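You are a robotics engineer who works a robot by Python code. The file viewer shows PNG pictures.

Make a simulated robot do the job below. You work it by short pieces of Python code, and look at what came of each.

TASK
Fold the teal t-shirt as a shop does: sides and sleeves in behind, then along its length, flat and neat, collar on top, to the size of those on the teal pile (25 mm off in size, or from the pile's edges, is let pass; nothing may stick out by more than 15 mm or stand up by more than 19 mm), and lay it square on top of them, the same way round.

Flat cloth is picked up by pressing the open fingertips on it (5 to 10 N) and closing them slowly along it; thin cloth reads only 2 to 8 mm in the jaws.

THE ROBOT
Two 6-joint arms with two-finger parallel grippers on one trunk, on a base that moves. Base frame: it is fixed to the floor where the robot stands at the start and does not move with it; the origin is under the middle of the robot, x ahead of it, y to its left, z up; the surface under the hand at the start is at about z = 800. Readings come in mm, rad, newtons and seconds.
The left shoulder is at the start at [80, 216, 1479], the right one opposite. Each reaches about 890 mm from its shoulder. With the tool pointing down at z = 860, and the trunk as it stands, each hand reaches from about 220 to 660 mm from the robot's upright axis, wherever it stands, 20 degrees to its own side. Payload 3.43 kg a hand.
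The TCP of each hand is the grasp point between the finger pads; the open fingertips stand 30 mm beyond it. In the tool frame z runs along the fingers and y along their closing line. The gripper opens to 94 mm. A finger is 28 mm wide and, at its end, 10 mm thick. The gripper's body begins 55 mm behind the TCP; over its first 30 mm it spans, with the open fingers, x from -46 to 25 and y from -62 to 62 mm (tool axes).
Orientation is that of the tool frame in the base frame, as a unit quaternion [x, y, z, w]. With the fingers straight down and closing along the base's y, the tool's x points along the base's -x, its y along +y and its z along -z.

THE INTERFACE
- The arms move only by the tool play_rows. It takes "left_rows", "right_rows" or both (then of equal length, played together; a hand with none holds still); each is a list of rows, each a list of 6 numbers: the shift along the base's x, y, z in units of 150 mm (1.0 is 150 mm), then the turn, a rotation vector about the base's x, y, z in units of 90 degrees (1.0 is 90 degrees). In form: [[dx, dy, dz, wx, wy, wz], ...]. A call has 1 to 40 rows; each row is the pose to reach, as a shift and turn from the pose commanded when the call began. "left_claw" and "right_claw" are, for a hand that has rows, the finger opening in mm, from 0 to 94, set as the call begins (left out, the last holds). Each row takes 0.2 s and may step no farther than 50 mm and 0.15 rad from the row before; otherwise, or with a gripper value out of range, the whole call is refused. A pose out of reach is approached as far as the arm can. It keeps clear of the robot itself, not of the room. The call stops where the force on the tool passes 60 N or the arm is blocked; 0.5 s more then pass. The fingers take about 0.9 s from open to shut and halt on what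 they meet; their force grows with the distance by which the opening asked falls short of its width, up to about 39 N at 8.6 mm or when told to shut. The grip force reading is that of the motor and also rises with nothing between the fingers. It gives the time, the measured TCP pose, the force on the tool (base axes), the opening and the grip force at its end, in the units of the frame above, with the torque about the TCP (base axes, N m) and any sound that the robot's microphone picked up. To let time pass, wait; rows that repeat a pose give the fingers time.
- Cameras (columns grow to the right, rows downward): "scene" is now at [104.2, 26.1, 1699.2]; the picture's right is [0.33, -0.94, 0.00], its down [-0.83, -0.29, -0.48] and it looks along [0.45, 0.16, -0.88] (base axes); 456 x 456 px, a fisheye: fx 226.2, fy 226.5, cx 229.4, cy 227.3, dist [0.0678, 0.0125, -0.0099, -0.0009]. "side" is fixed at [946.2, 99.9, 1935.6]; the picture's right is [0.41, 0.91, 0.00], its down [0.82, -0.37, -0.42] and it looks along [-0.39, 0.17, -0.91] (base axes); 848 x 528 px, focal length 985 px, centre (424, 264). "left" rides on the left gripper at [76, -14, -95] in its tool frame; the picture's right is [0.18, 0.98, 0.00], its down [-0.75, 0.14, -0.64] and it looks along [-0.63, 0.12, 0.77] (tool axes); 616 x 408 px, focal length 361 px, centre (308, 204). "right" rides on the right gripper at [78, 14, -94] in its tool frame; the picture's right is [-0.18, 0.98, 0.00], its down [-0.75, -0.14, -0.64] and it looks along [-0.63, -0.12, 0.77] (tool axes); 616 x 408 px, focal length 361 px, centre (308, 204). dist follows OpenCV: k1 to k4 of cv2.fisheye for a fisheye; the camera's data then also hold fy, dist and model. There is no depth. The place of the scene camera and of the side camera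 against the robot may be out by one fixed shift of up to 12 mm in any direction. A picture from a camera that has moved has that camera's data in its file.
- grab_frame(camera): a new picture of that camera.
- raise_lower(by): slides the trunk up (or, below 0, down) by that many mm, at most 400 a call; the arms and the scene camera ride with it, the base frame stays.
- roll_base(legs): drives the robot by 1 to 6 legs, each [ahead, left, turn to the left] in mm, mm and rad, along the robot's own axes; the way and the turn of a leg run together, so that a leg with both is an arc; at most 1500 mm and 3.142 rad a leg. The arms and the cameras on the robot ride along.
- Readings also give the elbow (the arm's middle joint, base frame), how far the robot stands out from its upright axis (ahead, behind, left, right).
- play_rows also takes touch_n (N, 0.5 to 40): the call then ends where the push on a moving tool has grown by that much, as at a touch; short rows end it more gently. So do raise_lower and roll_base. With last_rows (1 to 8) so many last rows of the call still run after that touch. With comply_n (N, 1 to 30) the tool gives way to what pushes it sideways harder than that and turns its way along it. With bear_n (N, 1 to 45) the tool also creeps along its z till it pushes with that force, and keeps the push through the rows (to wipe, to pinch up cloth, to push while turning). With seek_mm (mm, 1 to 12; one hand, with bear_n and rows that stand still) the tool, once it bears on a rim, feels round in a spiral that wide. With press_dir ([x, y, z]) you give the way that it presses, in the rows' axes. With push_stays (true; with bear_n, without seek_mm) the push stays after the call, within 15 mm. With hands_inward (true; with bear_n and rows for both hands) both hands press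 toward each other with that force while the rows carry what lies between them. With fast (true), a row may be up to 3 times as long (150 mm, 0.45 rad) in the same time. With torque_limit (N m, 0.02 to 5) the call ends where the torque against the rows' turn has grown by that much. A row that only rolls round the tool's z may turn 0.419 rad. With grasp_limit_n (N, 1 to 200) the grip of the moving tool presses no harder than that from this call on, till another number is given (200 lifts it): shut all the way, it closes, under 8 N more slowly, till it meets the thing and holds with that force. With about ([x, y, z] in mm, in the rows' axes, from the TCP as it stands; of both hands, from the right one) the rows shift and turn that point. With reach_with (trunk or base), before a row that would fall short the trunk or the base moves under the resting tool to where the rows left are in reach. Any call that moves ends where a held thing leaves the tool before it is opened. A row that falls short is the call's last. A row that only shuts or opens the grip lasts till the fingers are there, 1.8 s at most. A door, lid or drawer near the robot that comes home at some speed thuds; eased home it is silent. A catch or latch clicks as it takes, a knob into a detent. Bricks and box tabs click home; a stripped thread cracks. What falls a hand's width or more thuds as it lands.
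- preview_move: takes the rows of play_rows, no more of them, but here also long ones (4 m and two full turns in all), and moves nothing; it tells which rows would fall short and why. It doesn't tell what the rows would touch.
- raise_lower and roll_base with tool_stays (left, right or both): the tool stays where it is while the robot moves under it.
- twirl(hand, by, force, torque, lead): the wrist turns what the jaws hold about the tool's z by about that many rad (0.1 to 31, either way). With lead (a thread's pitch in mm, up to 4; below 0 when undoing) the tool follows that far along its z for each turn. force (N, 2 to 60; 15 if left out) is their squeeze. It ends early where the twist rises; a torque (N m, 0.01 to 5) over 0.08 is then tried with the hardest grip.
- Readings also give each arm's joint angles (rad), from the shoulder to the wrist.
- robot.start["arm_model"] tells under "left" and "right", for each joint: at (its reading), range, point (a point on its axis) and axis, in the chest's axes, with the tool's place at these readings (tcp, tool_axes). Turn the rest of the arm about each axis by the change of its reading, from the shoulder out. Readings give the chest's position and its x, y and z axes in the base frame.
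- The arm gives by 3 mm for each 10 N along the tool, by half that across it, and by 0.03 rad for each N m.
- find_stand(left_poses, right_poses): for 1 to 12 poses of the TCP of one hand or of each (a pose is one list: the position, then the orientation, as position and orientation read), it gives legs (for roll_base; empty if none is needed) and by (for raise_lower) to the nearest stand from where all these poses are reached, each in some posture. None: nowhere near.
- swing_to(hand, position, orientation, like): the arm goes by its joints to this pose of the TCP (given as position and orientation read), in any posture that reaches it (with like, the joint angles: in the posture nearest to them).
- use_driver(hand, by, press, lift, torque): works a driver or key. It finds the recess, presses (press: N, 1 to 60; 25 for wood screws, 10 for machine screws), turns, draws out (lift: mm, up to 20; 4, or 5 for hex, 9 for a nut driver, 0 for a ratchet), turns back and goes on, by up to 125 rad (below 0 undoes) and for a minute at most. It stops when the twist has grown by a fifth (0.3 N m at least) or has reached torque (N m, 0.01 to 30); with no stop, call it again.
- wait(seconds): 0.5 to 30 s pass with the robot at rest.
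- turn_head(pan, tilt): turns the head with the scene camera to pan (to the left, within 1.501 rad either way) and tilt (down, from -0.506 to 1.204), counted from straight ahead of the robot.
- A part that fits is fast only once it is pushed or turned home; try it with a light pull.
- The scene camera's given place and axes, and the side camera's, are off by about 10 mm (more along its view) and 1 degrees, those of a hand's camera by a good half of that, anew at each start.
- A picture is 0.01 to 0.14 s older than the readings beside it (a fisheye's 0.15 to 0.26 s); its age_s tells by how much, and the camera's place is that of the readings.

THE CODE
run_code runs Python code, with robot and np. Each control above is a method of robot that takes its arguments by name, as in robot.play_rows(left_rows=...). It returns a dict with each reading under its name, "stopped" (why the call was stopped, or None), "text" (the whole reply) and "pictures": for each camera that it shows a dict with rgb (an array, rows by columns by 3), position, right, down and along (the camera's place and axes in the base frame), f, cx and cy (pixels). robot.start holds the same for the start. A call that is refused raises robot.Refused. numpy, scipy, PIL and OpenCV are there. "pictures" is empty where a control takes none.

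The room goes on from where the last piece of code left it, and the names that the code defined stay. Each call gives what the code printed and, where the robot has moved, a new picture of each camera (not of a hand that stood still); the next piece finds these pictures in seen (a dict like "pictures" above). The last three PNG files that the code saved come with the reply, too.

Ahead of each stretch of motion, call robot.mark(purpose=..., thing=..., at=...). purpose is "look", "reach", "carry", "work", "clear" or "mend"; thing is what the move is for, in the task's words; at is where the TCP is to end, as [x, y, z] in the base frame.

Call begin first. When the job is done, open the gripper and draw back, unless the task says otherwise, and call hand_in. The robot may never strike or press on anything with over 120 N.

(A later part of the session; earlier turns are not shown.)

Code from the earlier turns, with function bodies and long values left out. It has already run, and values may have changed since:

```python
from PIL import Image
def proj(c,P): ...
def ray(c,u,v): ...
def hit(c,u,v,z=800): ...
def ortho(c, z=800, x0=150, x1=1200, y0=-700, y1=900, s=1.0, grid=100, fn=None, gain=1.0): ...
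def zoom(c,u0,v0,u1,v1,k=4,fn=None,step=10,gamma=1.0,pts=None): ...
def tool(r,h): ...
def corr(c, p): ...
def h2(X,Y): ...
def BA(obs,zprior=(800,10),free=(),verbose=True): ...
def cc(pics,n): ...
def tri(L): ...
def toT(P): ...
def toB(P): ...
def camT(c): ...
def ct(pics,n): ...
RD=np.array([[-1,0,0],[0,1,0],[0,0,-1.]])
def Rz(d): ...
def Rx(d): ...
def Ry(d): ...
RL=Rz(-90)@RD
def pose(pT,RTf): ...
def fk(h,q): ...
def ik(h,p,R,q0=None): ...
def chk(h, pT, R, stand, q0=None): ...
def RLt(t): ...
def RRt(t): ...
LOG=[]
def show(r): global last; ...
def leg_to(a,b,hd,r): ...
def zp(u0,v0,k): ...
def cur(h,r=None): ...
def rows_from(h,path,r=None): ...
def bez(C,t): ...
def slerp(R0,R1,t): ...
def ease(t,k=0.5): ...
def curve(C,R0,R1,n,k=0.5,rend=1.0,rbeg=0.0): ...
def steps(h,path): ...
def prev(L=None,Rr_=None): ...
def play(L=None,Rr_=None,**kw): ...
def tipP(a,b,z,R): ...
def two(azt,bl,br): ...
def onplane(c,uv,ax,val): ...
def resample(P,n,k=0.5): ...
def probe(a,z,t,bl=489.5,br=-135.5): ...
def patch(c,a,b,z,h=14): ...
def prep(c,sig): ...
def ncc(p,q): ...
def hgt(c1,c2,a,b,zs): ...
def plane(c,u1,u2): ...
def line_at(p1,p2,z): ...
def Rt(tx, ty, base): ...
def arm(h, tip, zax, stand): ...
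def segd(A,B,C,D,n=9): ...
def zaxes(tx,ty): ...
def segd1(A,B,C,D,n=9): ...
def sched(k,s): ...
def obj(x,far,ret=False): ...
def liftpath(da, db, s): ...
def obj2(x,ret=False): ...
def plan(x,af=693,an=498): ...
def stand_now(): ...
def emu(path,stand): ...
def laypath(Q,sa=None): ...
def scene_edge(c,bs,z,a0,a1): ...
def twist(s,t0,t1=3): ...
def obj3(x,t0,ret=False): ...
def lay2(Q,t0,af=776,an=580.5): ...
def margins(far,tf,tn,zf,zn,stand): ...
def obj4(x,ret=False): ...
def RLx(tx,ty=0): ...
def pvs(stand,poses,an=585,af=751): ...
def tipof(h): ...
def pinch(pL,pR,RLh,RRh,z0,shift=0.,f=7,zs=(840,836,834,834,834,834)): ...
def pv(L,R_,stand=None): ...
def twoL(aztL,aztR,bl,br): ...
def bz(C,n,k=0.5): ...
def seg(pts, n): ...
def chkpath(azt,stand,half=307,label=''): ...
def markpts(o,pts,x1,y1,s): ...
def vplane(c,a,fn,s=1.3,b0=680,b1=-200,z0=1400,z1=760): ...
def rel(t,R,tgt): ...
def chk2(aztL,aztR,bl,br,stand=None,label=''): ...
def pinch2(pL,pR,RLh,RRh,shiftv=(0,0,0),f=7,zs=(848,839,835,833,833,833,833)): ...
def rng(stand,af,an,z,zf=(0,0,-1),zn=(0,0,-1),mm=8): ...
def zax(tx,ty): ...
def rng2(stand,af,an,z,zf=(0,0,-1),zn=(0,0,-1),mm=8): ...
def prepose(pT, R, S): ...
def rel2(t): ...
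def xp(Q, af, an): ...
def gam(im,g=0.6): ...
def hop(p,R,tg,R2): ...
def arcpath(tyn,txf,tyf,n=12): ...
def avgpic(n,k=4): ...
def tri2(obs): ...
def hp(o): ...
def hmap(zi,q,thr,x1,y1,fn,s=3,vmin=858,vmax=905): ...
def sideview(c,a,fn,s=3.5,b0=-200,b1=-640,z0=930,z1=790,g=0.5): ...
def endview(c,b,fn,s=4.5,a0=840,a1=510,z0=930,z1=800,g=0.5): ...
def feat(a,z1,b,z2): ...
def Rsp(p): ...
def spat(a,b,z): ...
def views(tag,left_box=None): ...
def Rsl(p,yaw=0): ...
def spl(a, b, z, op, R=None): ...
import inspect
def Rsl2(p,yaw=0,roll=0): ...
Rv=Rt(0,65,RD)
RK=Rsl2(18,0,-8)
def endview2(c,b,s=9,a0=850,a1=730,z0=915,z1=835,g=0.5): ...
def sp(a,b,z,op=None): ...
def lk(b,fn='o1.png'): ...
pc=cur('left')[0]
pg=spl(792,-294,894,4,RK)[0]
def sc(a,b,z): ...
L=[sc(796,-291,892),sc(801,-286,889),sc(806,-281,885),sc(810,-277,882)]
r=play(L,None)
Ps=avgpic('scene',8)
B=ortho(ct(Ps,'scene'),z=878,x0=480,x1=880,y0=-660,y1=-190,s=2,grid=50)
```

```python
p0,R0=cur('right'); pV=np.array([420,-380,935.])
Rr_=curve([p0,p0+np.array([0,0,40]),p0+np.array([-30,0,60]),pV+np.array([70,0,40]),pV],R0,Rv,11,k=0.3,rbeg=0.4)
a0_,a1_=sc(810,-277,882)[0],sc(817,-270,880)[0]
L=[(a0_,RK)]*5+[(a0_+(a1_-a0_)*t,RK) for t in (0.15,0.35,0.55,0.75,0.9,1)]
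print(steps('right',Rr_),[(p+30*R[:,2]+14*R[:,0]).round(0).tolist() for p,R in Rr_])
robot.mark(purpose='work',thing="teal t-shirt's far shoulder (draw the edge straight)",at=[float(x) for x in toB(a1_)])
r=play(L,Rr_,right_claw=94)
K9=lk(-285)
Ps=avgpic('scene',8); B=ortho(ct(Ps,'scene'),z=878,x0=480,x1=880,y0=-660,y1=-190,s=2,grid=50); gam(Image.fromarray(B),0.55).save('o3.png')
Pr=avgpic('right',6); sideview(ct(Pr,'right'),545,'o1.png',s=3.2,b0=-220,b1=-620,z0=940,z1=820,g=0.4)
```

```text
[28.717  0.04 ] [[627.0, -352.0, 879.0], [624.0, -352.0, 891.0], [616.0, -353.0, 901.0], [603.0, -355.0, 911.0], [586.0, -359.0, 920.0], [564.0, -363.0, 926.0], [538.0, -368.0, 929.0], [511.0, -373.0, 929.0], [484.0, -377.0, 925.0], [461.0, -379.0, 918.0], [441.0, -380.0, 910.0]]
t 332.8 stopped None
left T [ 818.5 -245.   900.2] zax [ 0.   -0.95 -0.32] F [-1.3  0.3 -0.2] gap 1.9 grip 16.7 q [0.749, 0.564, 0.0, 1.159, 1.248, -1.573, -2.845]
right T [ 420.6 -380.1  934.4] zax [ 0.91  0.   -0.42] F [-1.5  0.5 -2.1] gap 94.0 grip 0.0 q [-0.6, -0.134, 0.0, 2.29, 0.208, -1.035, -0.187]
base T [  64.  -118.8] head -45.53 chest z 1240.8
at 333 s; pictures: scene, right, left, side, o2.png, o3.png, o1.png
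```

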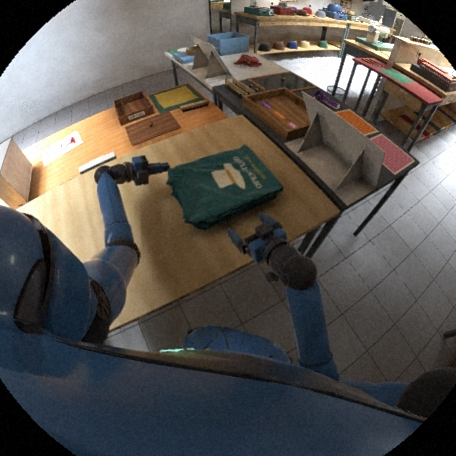

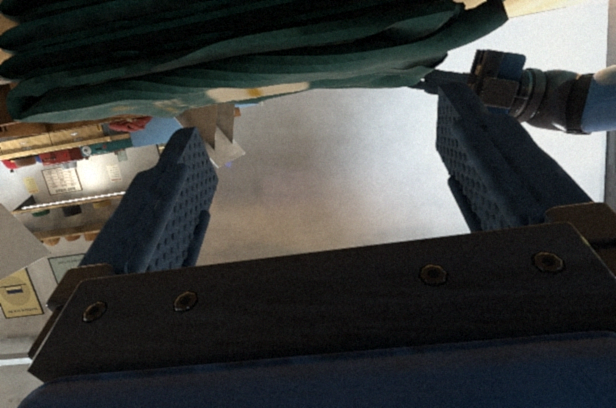

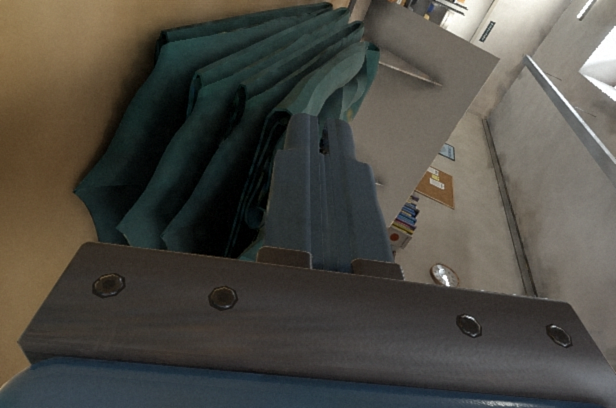

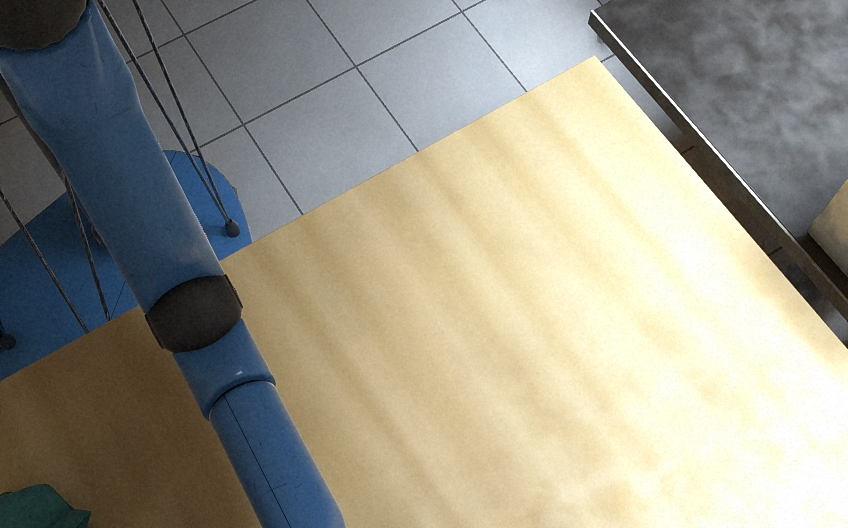

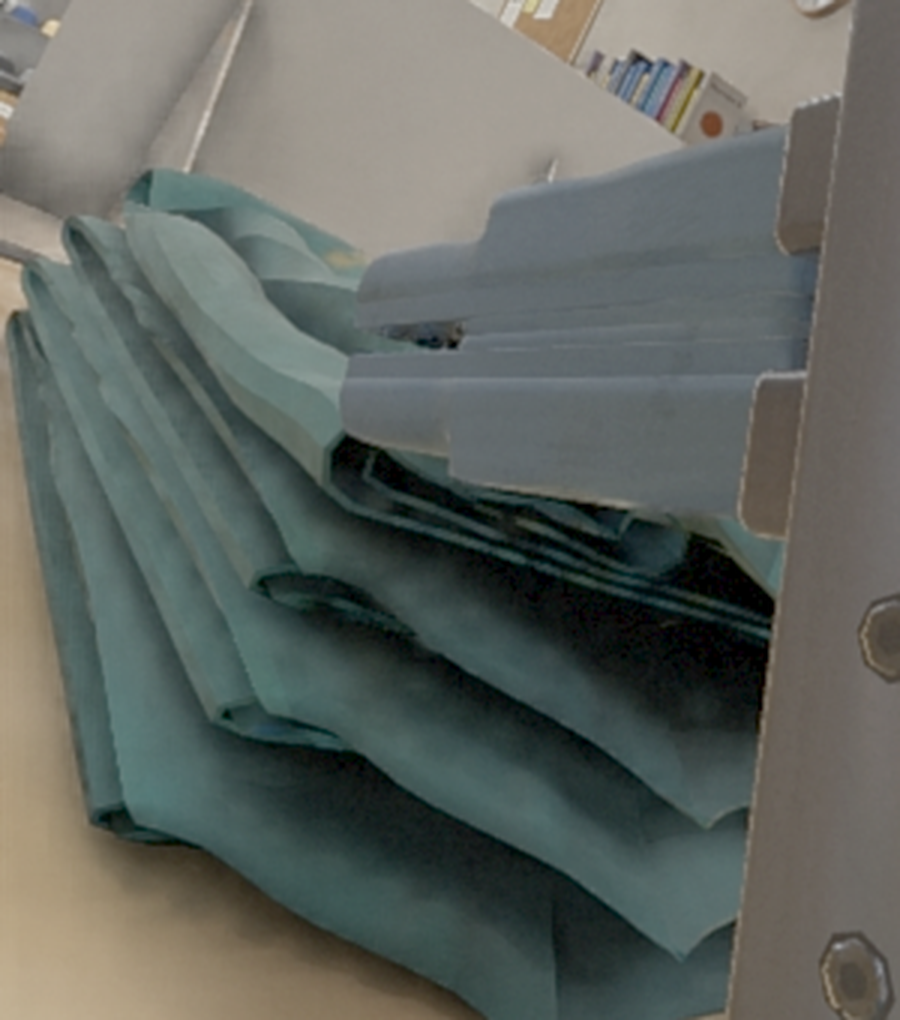

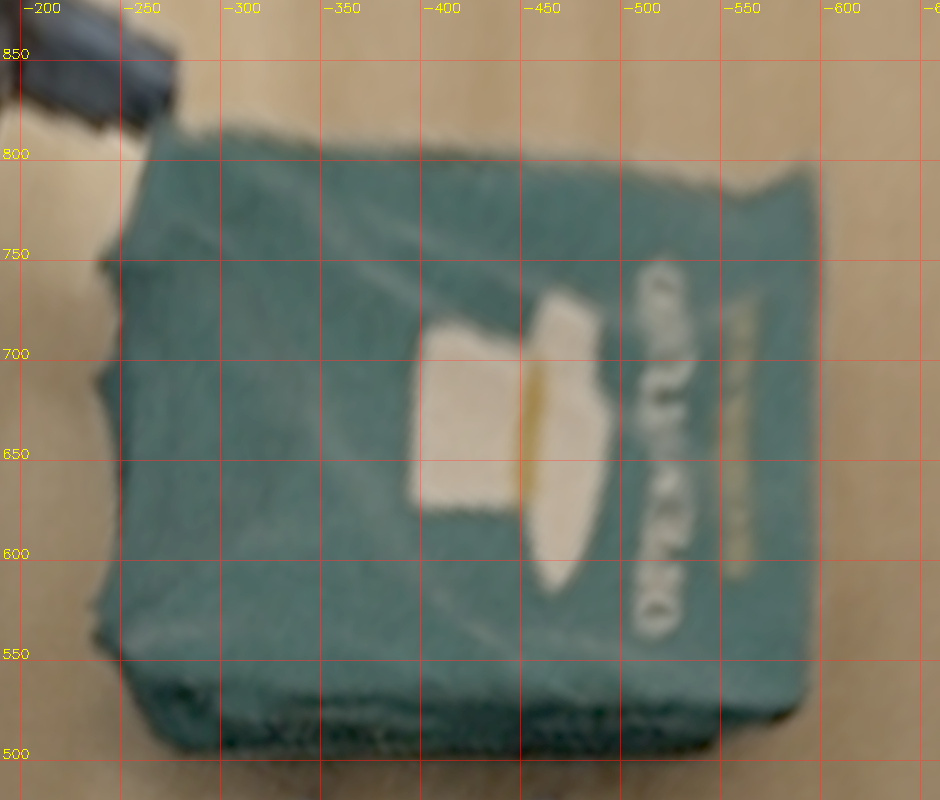

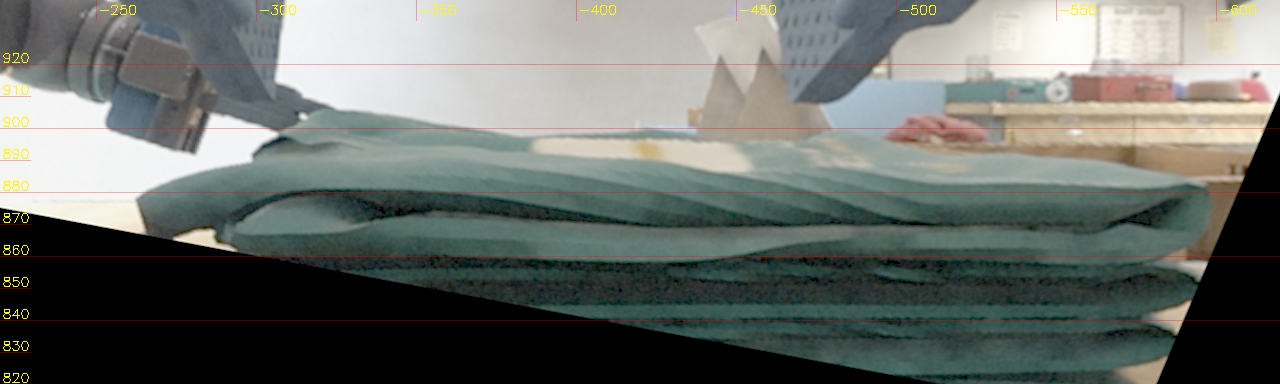

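```python
L=[sc(820,-270.5,882),sc(823,-271,883),sc(826,-271.5,883)]
robot.mark(purpose='work',thing="teal t-shirt's far shoulder (draw the edge straight)",at=[float(x) for x in toB(L[-1][0])])
r=play(L,None)
K10=lk(-295)
Ps=avgpic('scene',8); B=ortho(ct(Ps,'scene'),z=878,x0=480,x1=880,y0=-660,y1=-190,s=2,grid=50); gam(Image.fromarray(B),0.55).save('o3.png')
print(K10['position'])
```

```text
t 334.2 stopped None
left T [ 827.8 -246.9  903.8] zax [-0.   -0.95 -0.31] F [-1.2  0.5 -0.3] gap 1.9 grip 15.6 q [0.747, 0.6, 0.0, 1.1, 1.257, -1.567, -2.871]
right T [ 420.5 -380.   934.5] zax [ 0.91  0.   -0.42] F [-1.6  0.5 -2.3] gap 94.0 grip 0.1 q [-0.6, -0.134, 0.0, 2.29, 0.206, -1.037, -0.187]
base T [  64.  -118.8] head -45.53 chest z 1240.8
[ 901.375 -145.613  906.841]
at 334 s; pictures: scene, left, side, o2.png, o1.png, o3.png
```

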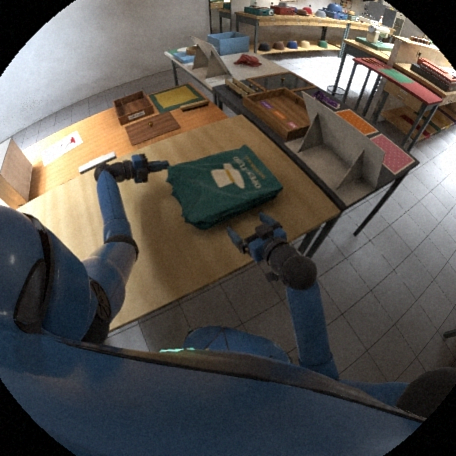

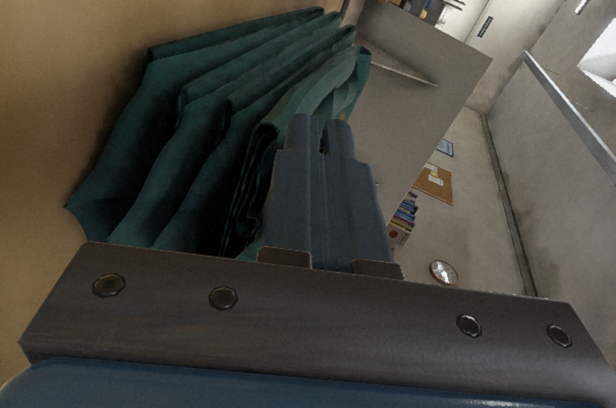

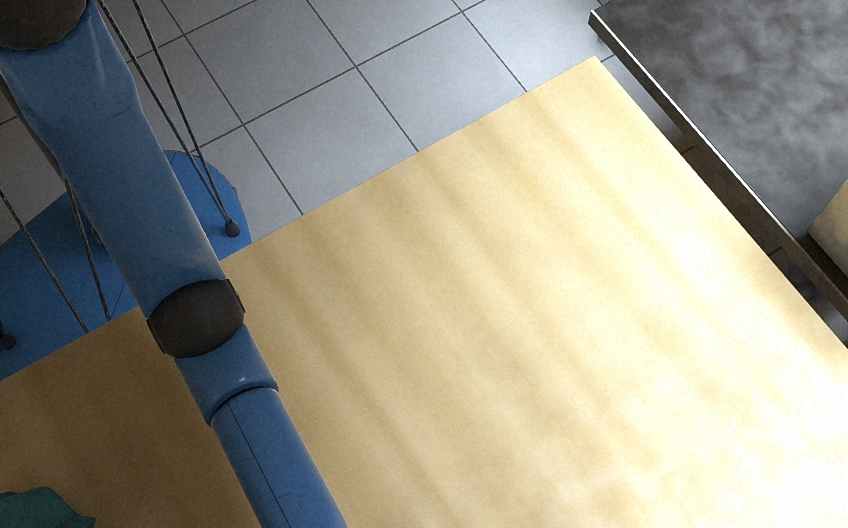

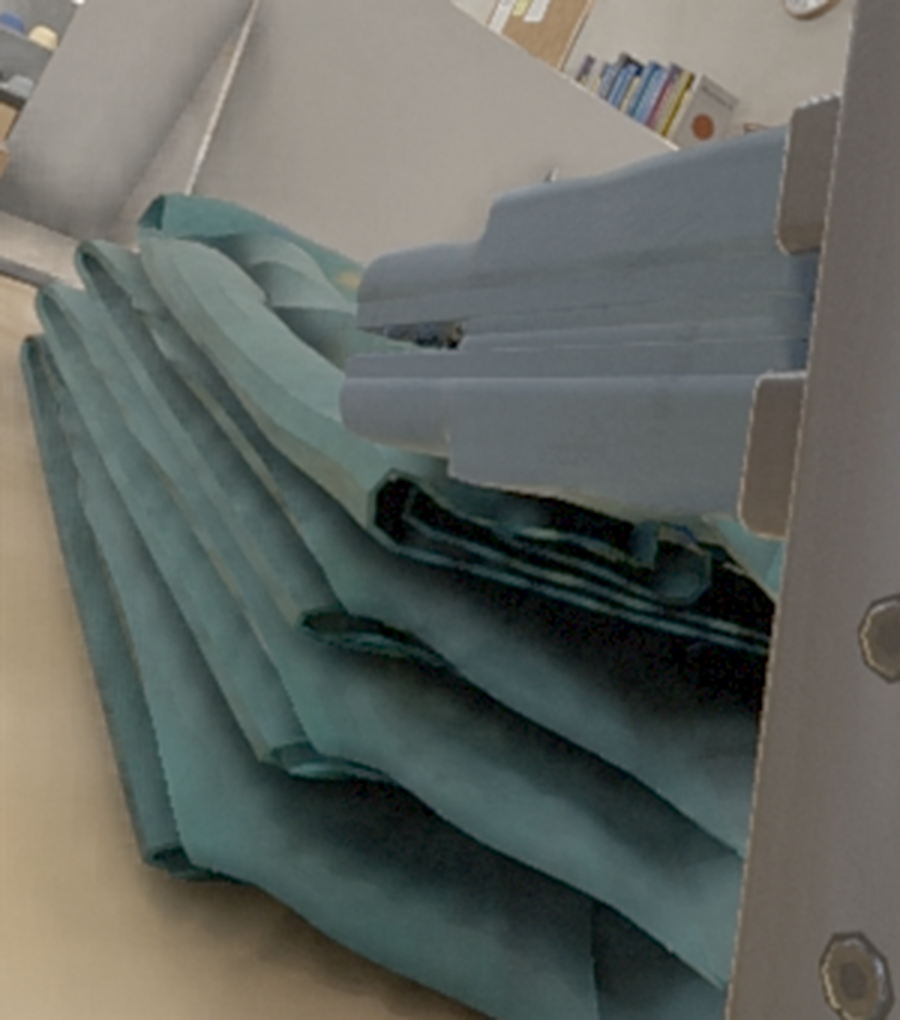

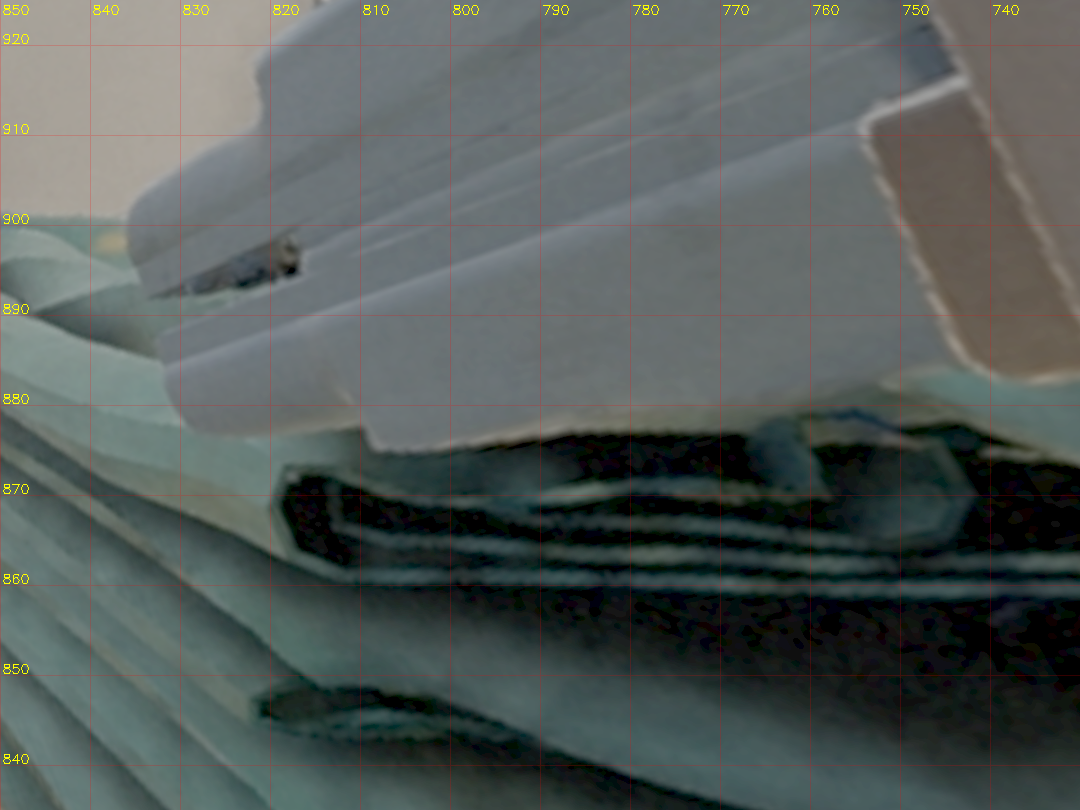

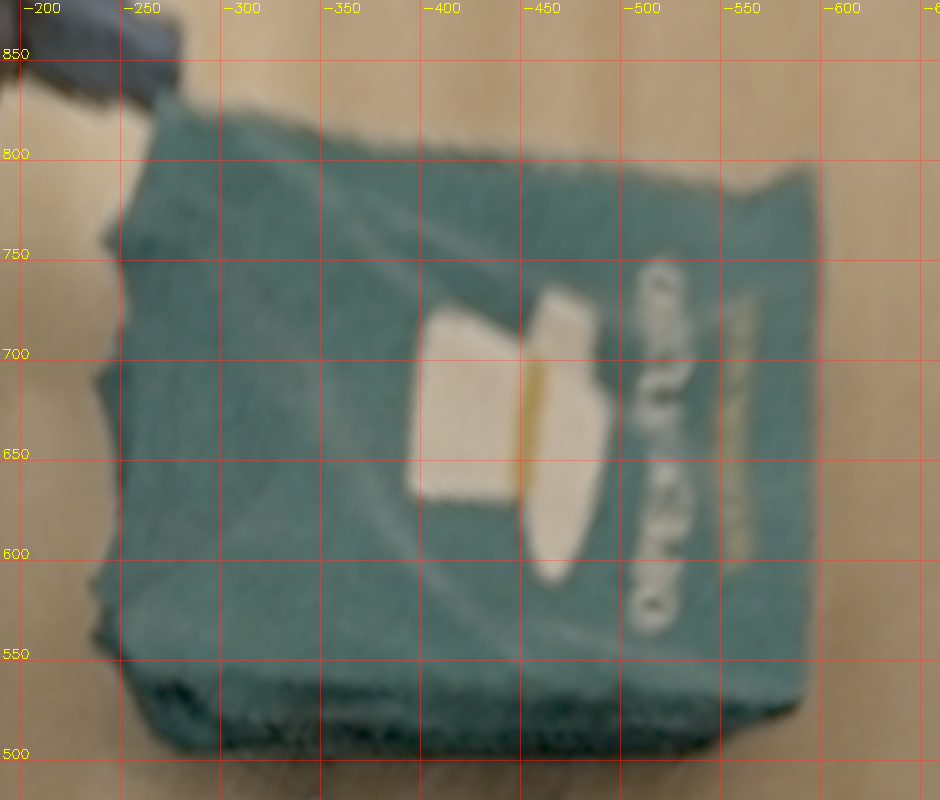

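```python
Rview=Rt(-14,2,RL)
p0,R0=cur('left')
pE=np.array([818,-200,945.])
L=[(p0+np.array([0,0,-2.]),RK),(p0+np.array([0,0,-4.]),RK),(p0+np.array([2,4,-5.]),RK),(p0+np.array([5,14,-4.]),RK)]
q=L[-1][0]
L2=[(bez([q,q+np.array([8,45,5]),pE+np.array([5,25,0]),pE],ease(i/15,0.15)),slerp(RK,Rview,min(1,max(0,(i-1.5)/13.5)))) for i in range(1,16)]
L=L+L2
print(steps('left',L)); print(robot.preview_move(left_rows=rows_from('left',L))['text'][:500])
s=stand_now(); qq=np.array(last['left_joint angles'])
for p,R in L[3::2]+[L[-1]]:
    qq,e,mg,P=chk('left',p,R,s,qq)
    print(round(mg.min(),2),'tips',[(p+30*R[:,2]+k*25*R[:,1]).round(0).tolist() for k in (-1,1)],'cam',(p+R@np.array([76,-14,-95])).round(0))
```

```text
[10.488  0.125]
left hand would fall short: row 19 (row 19: joint 5 at its end (1 is at the shoulder); short by 5.0 mm and 0.122 rad; the last pose is in reach with the trunk moved by 50.0 mm; with reach_with the robot looks for a place from which the rows are in reach)
0.11 tips [[829.0, -254.0, 867.0], [836.0, -269.0, 914.0]] cam [ 906. -135.  906.]
0.18 tips [[831.0, -238.0, 870.0], [840.0, -254.0, 916.0]] cam [ 904. -117.  909.]
0.42 tips [[829.0, -222.0, 874.0], [847.0, -241.0, 916.0]] cam [888. -95. 919.]
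0.39 tips [[824.0, -209.0, 882.0], [852.0, -229.0, 918.0]] cam [869. -80. 934.]
0.31 tips [[818.0, -200.0, 891.0], [854.0, -219.0, 920.0]] cam [850. -71. 953.]
0.21 tips [[810.0, -197.0, 900.0], [853.0, -212.0, 922.0]] cam [832. -71. 974.]
0.09 tips [[803.0, -198.0, 908.0], [850.0, -208.0, 921.0]] cam [816. -79. 993.]
-0.01 tips [[797.0, -203.0, 913.0], [846.0, -207.0, 919.0]] cam [ 805.  -94. 1011.]
-0.06 tips [[794.0, -207.0, 915.0], [844.0, -207.0, 917.0]] cam [ 801. -103. 1018.]
at 334 s; pictures: scene, side
```

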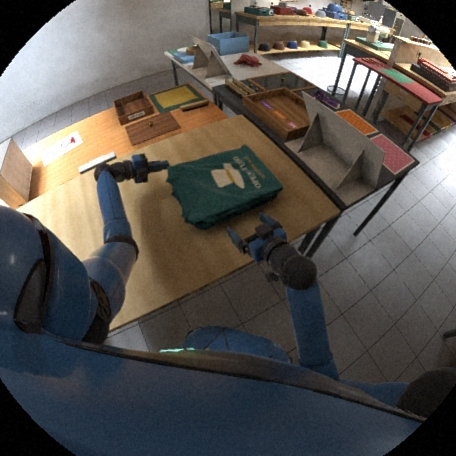

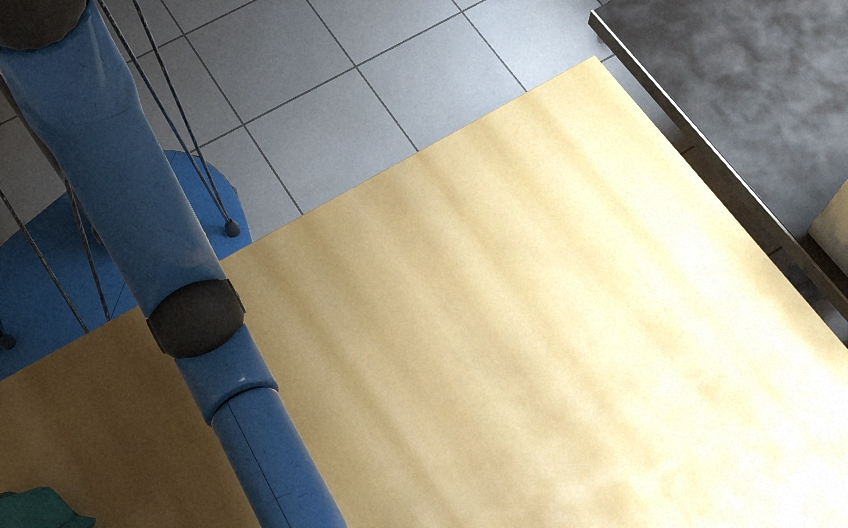

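```python
Rview=Rt(-12,13,RL)
pE=np.array([842,-205,932.])
L=[(p0+np.array([0,0,-2.]),RK),(p0+np.array([0,0,-4.]),RK),(p0+np.array([2,4,-5.]),RK),(p0+np.array([5,14,-4.]),RK)]
q=L[-1][0]
L+=[(bez([q,q+np.array([8,45,5]),pE+np.array([0,25,0]),pE],ease(i/15,0.15)),slerp(RK,Rview,min(1,max(0,(i-1.5)/13.5)))) for i in range(1,16)]
tx=robot.preview_move(left_rows=rows_from('left',L))['text']; print(steps('left',L),tx[:300])
if tx.startswith('every row'):
    robot.mark(purpose='clear',thing='teal t-shirt',at=[float(x) for x in toB(pE+[0,0,190])])
    r=play(L,None,left_claw=30)
    r=robot.raise_lower(by=190,tool_stays='right'); show(r)
    Pl=avgpic('left',6); Pr=avgpic('right',6); Ps=avgpic('scene',8)
    M1=dict(left=ct(Pl,'left'),right=ct(Pr,'right'),scene=ct(Ps,'scene')); print(M1['left']['position'])
    o=ortho(M1['left'],z=874,s=3.2,grid=25,x0=640,x1=860,y0=-620,y1=-220); gam(Image.fromarray(o),0.55).save('o1.png')
    sideview(M1['right'],545,'o2.png',s=3.2,b0=-220,b1=-620,z0=940,z1=820,g=0.4)
    B=ortho(M1['scene'],z=878,x0=480,x1=880,y0=-660,y1=-190,s=2,grid=50); gam(Image.fromarray(B),0.55).save('o3.png')
```

```text
[10.488  0.121] every row is in reach
t 338.5 stopped None
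left T [ 841.8 -204.6  931.6] zax [ 0.23 -0.2  -0.95] F [ 1.   0.8 -1. ] gap 30.0 grip 0.0 q [0.534, 0.675, 0.0, 1.487, 0.14, -1.885, -1.222]
right T [ 420.7 -380.2  934.3] zax [ 0.91  0.   -0.42] F [-1.5  0.5 -2.3] gap 94.0 grip 0.1 q [-0.6, -0.134, 0.0, 2.29, 0.206, -1.037, -0.185]
base T [  64.  -118.8] head -45.53 chest z 1240.7
t 341.7 stopped None
left T [ 842.2 -204.7 1121.6] zax [ 0.23 -0.2  -0.95] F [0.  0.9 1.1] gap 30.0 grip 0.0 q [0.534, 0.675, 0.0, 1.487, 0.141, -1.883, -1.223]
right T [ 420.3 -379.4  933.6] zax [ 0.91  0.   -0.42] F [-2.6 -0.3 -1. ] gap 94.0 grip 0.0 q [-0.602, -0.22, 0.0, 1.754, 0.422, -0.44, -0.464]
base T [  64.  -118.8] head -45.53 chest z 1430.3
[ 803.365 -111.298 1194.111]
at 342 s; pictures: scene, left, side, o1.png, o2.png, o3.png
```

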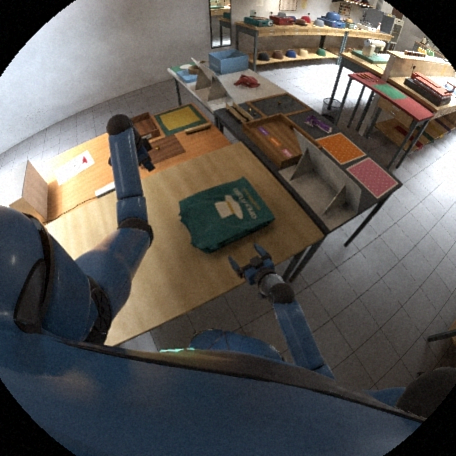

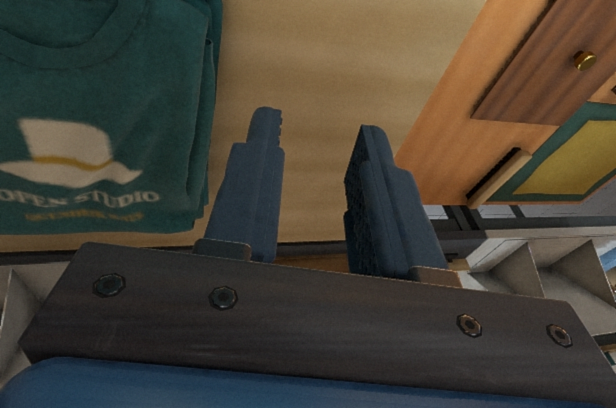

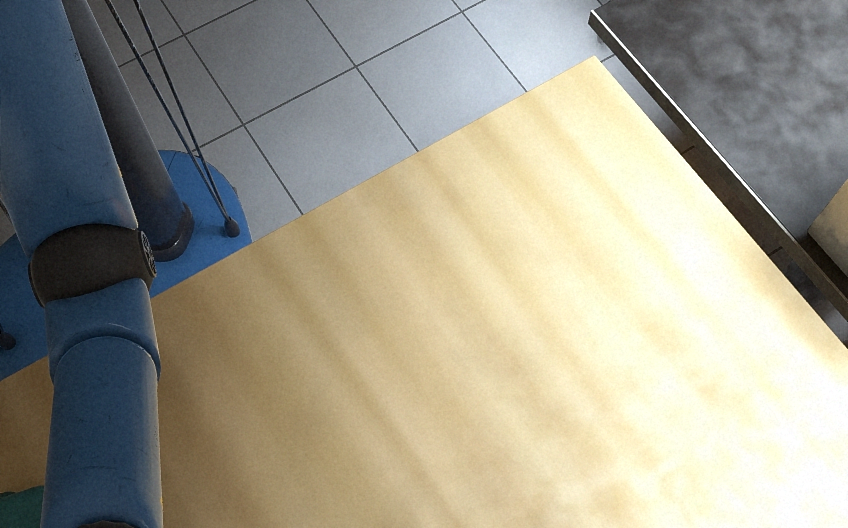

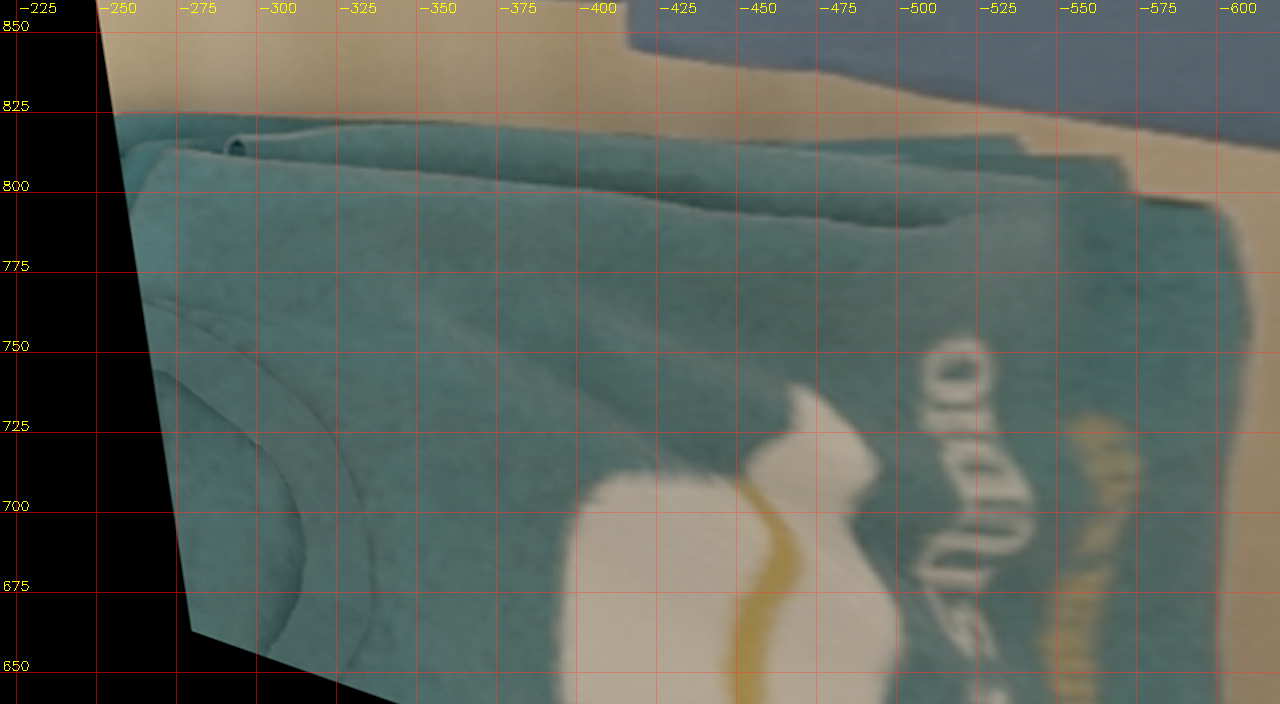

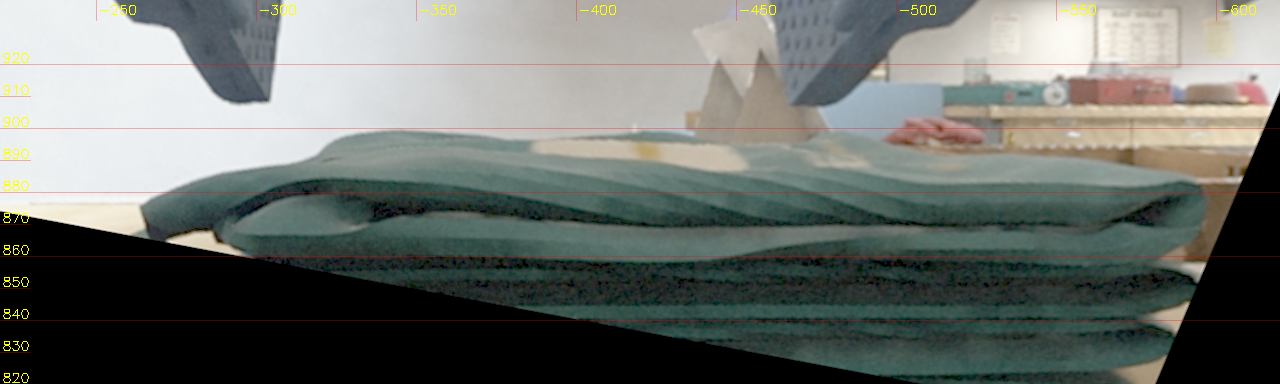

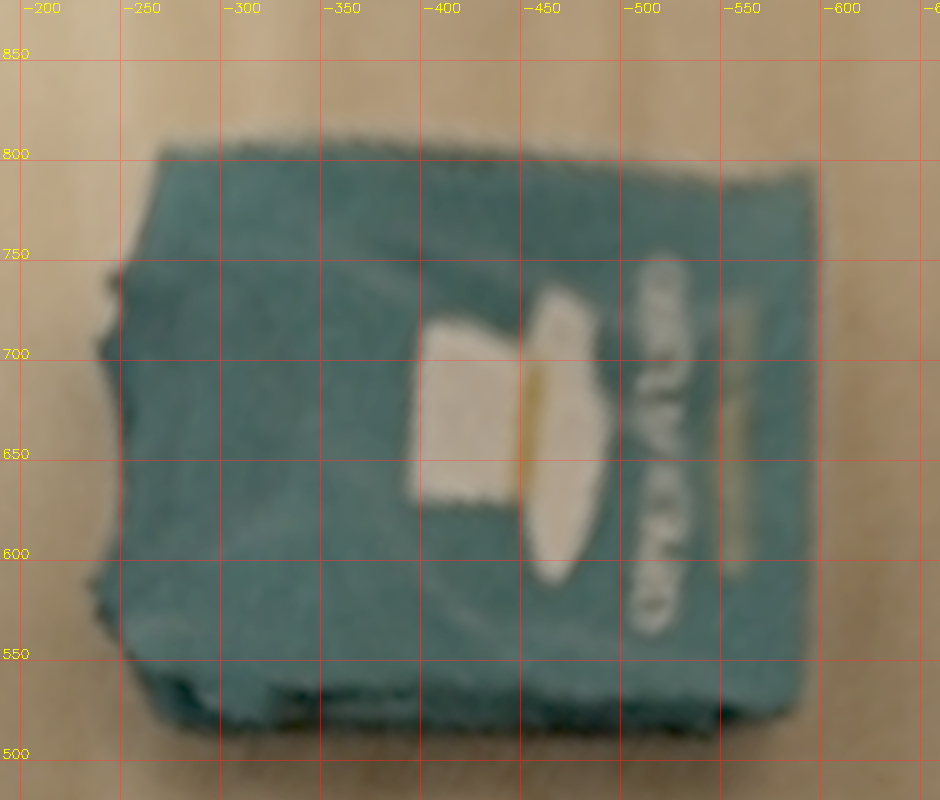

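```python
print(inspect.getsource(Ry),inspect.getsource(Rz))
# earlier wipe depths from the log
for r_ in LOG[-45:-18]:
    if 'left_position' in r_:
        p,R=cur('left',r_); print(r_['time'],(p+30*R[:,2]).round(0),R[:,2].round(2),r_['left_finger_gap'],np.round(toT(r_['left_ft_force']),1))
s=stand_now(); st=(155,-220,s[2],s[3])
YAW=-5.5
def RS(t): return Rz(YAW)@Rt(0,t,RD)
def cornP(a,b,z,R):  # lowest (near) corner of the blade tips, mid between the fingers
    return (np.array([a,b,z],float)-30*R[:,2]-13*R[:,0],R)
print(RS(8).round(2))
for nm,(p,R) in dict(a=cornP(807,-437,865,RS(8)),b=cornP(792,-437,865,RS(8)),c=cornP(765,-437,873,RS(22)),hi=(np.array([811,-431,1040.]),RS(8))).items():
    q,e,mg,P=chk('left',p,R,st,[0.3,0.7,0,1,0.2,-1.3,0.3]); print(nm,p.round(0),q.round(2),round(e,1),round(mg.min(),2),P[3].round(0))
for nm,(p,R) in dict(v=(np.array([590,-420,1010.]),Rt(0,-8,RD)),pin=tipP(625,-430,879,Rt(0,45,RD))).items():
    q,e,mg,P=chk('right',p,R,st,last['right_joint angles']); print(nm,p.round(0),q.round(2),round(e,1),round(mg.min(),2),P[3].round(0))
```

```text
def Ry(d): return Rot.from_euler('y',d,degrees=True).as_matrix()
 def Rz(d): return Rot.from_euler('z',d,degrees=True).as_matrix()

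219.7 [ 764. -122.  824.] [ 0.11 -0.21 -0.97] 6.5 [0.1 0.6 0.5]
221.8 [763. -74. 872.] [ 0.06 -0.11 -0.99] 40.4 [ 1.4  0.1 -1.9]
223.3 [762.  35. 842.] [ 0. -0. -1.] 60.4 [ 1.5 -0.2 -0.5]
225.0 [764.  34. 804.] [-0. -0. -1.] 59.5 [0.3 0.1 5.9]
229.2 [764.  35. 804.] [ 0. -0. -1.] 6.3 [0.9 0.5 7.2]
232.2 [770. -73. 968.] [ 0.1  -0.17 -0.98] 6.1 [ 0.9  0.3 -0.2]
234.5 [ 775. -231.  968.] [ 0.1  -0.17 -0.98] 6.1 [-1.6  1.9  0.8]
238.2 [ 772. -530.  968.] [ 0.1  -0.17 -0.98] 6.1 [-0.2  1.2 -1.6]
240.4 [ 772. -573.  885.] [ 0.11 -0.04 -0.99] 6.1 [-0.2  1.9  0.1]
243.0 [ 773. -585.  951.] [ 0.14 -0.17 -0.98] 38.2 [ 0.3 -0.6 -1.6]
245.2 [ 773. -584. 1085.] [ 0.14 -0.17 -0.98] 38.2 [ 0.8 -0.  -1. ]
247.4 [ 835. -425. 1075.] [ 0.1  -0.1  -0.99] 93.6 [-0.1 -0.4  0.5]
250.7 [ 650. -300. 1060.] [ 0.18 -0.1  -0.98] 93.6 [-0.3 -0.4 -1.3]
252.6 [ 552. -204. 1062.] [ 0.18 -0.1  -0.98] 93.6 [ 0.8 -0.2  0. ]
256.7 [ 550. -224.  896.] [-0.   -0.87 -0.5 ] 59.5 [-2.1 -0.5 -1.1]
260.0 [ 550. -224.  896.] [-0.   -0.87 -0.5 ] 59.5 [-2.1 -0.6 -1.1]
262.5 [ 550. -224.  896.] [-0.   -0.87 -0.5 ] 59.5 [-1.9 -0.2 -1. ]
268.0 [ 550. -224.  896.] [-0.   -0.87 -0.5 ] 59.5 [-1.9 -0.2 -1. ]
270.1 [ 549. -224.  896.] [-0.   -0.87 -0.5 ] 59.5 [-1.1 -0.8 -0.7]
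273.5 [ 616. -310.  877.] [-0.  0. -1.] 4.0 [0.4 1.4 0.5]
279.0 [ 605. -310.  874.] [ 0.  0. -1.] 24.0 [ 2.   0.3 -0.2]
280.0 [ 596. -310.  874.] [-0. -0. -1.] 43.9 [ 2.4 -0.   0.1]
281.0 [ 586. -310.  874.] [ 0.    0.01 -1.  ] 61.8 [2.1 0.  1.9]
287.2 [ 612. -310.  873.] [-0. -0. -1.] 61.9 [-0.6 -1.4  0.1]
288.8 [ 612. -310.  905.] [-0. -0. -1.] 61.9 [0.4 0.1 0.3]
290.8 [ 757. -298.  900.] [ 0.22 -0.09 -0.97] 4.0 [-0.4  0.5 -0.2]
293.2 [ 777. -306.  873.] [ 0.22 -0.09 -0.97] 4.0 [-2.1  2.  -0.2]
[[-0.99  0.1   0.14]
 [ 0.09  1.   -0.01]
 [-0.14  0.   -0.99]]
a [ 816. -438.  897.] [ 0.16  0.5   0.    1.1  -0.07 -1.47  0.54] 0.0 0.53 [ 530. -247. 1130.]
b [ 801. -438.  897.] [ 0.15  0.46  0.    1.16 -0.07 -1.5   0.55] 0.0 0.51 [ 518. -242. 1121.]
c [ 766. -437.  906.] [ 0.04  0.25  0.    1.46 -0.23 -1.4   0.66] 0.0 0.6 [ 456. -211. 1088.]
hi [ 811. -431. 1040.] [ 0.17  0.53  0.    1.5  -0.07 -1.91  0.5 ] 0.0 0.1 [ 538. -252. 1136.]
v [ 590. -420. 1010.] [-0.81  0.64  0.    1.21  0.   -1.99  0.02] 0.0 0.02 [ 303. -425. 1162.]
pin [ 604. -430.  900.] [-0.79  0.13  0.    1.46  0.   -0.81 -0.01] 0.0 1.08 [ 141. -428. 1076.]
at 342 s; pictures: none, as the robot has not moved
```

```python
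tl=emu([(np.array([811,-431,1020.]),RS(8))],st)[0]; tr=emu([(np.array([585,-420,1000.]),Rt(0,0,RD))],st)[0]
pl,Rl=cur('left'); pr,Rr0=cur('right')
n=15
L=curve([pl,tl[0]],Rl,tl[1],n,k=0.3); Rr_=curve([pr,pr+np.array([10,10,50]),tr[0]],Rr0,tr[1],n,k=0.3)
print(steps('left',L),steps('right',Rr_)); tx=pv(L,Rr_)['text']
leg=leg_to(st[0],st[1],st[3],last); print(leg)
if tx.startswith('every row') and steps('left',L)[1]<0.15:
    robot.mark(purpose='reach',thing="teal t-shirt's far edge",at=[float(x) for x in toB([811,-431,1020.])])
    r=play(L,Rr_,left_claw=94,right_claw=60,grasp_limit_n=200)
    r=robot.roll_base(legs=[leg]); show(r)
    Pl=avgpic('left',6); Pr=avgpic('right',6); Ps=avgpic('scene',8)
    M2=dict(left=ct(Pl,'left'),right=ct(Pr,'right'),scene=ct(Ps,'scene')); print(M2['left']['position'],M2['right']['position'])
    o=ortho(M2['left'],z=872,s=3.2,grid=25,x0=700,x1=860,y0=-620,y1=-220); gam(Image.fromarray(o),0.55).save('o1.png')
    o=ortho(M2['right'],z=872,s=3.2,grid=25,x0=500,x1=700,y0=-620,y1=-220); gam(Image.fromarray(o),0.5).save('o2.png')
```

```text
[15.495  0.097] [9.75  0.076]
every row is in reach
[135.99775208611126, -5.98054234932753, 0.0]
t 345.3 stopped None
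left T [ 719.8 -330.3 1019.9] zax [ 0.14 -0.01 -0.99] F [ 1.1  0.9 -1. ] gap 94.0 grip 0.1 q [0.168, 0.51, 0.0, 1.466, -0.075, -1.857, 0.51]
right T [ 494.3 -319.2 1001. ] zax [-0. -0. -1.] F [ 0.8 -1.1 -1. ] gap 60.0 grip 0.1 q [-0.812, 0.534, 0.0, 1.372, -0.003, -1.908, 0.014]
base T [  64.  -118.8] head -45.53 chest z 1430.1
t 347.7 stopped None
left T [ 810.6 -430.4 1019.9] zax [ 0.14 -0.01 -0.99] F [ 0.6  0.1 -1.6] gap 94.0 grip 0.2 q [0.168, 0.506, 0.0, 1.473, -0.077, -1.854, 0.506]
right T [ 584.7 -420.  1000.4] zax [-0. -0. -1.] F [-0.5 -0.2 -1. ] gap 60.0 grip 0.1 q [-0.812, 0.532, 0.0, 1.372, -0.003, -1.906, 0.014]
base T [ 152.3 -218.2] head -45.24 chest z 1430.1
[ 721.618 -439.203 1104.801] [ 511.878 -410.51  1100.739]
at 348 s; pictures: scene, right, left, side, o1.png, o2.png
```

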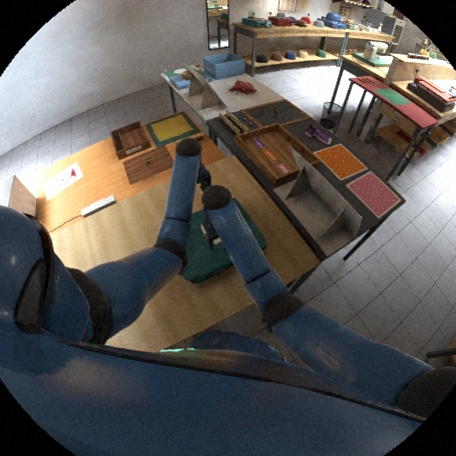

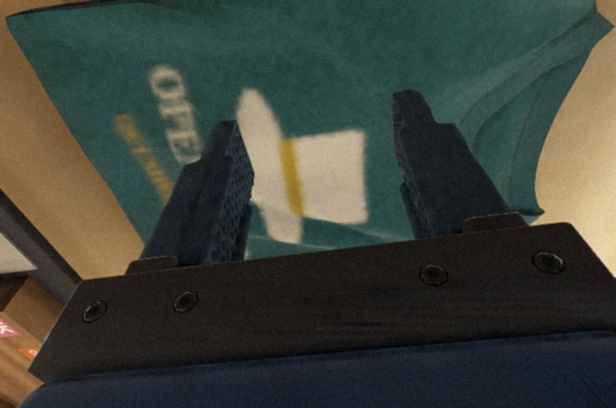

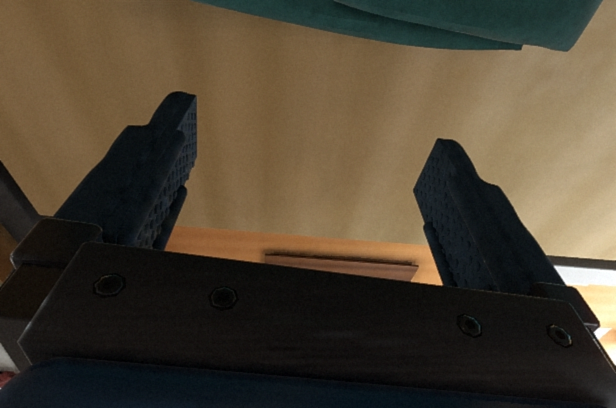

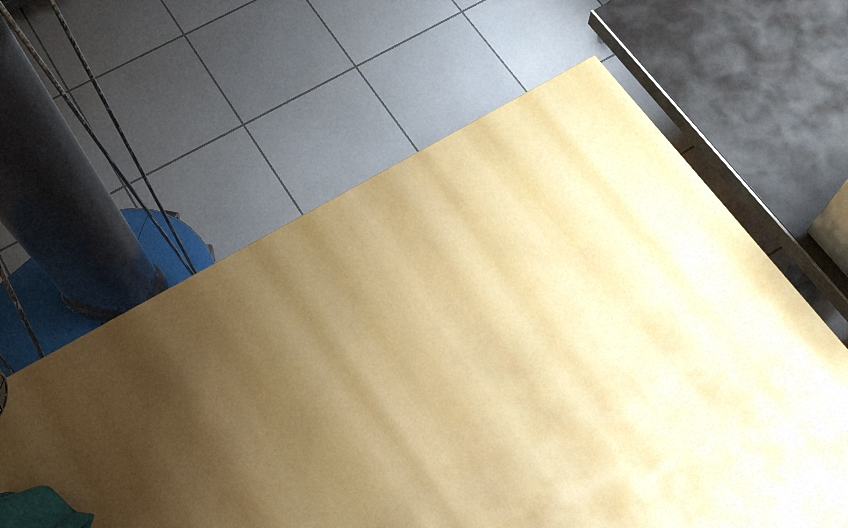

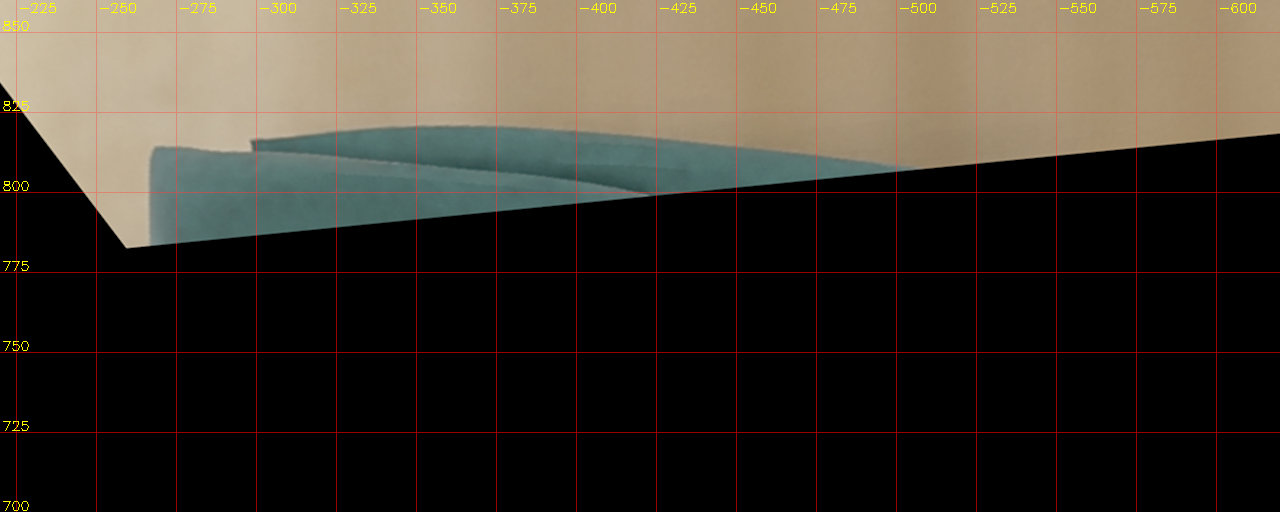

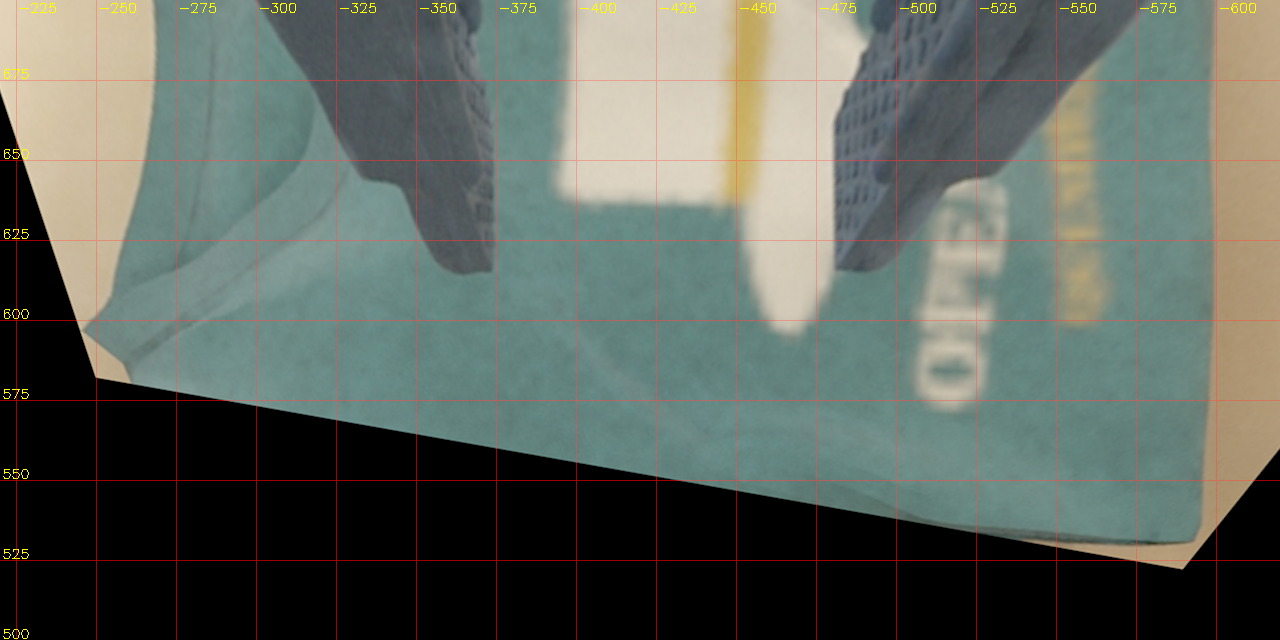

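```python
Pm=LOG[-2]['pictures']; print(Pm.keys())
cR=ct(Pm,'right'); cL=ct(Pm,'left'); print(cR['position'],cL['position'])
o=ortho(cR,z=868,s=3.2,grid=25,x0=490,x1=680,y0=-620,y1=-220); gam(Image.fromarray(o),0.45).save('o1.png')
o=ortho(cL,z=872,s=3.2,grid=25,x0=680,x1=860,y0=-620,y1=-220); gam(Image.fromarray(o),0.55).save('o2.png')
```

```text
dict_keys([])
Traceback (most recent call last):
  File "code193", line 3, in <module>
    cR=ct(Pm,'right'); cL=ct(Pm,'left'); print(cR['position'],cL['position'])
  File "code6", line 17, in ct
    def ct(pics,n): return camT(cc(pics,n))
                                ~~^^^^^^^^
  File "code5", line 52, in cc
    def cc(pics,n): return corr(pics[n],CP[n])
                                ~~~~^^^
KeyError: 'right'
at 348 s; pictures: none, as the robot has not moved
```

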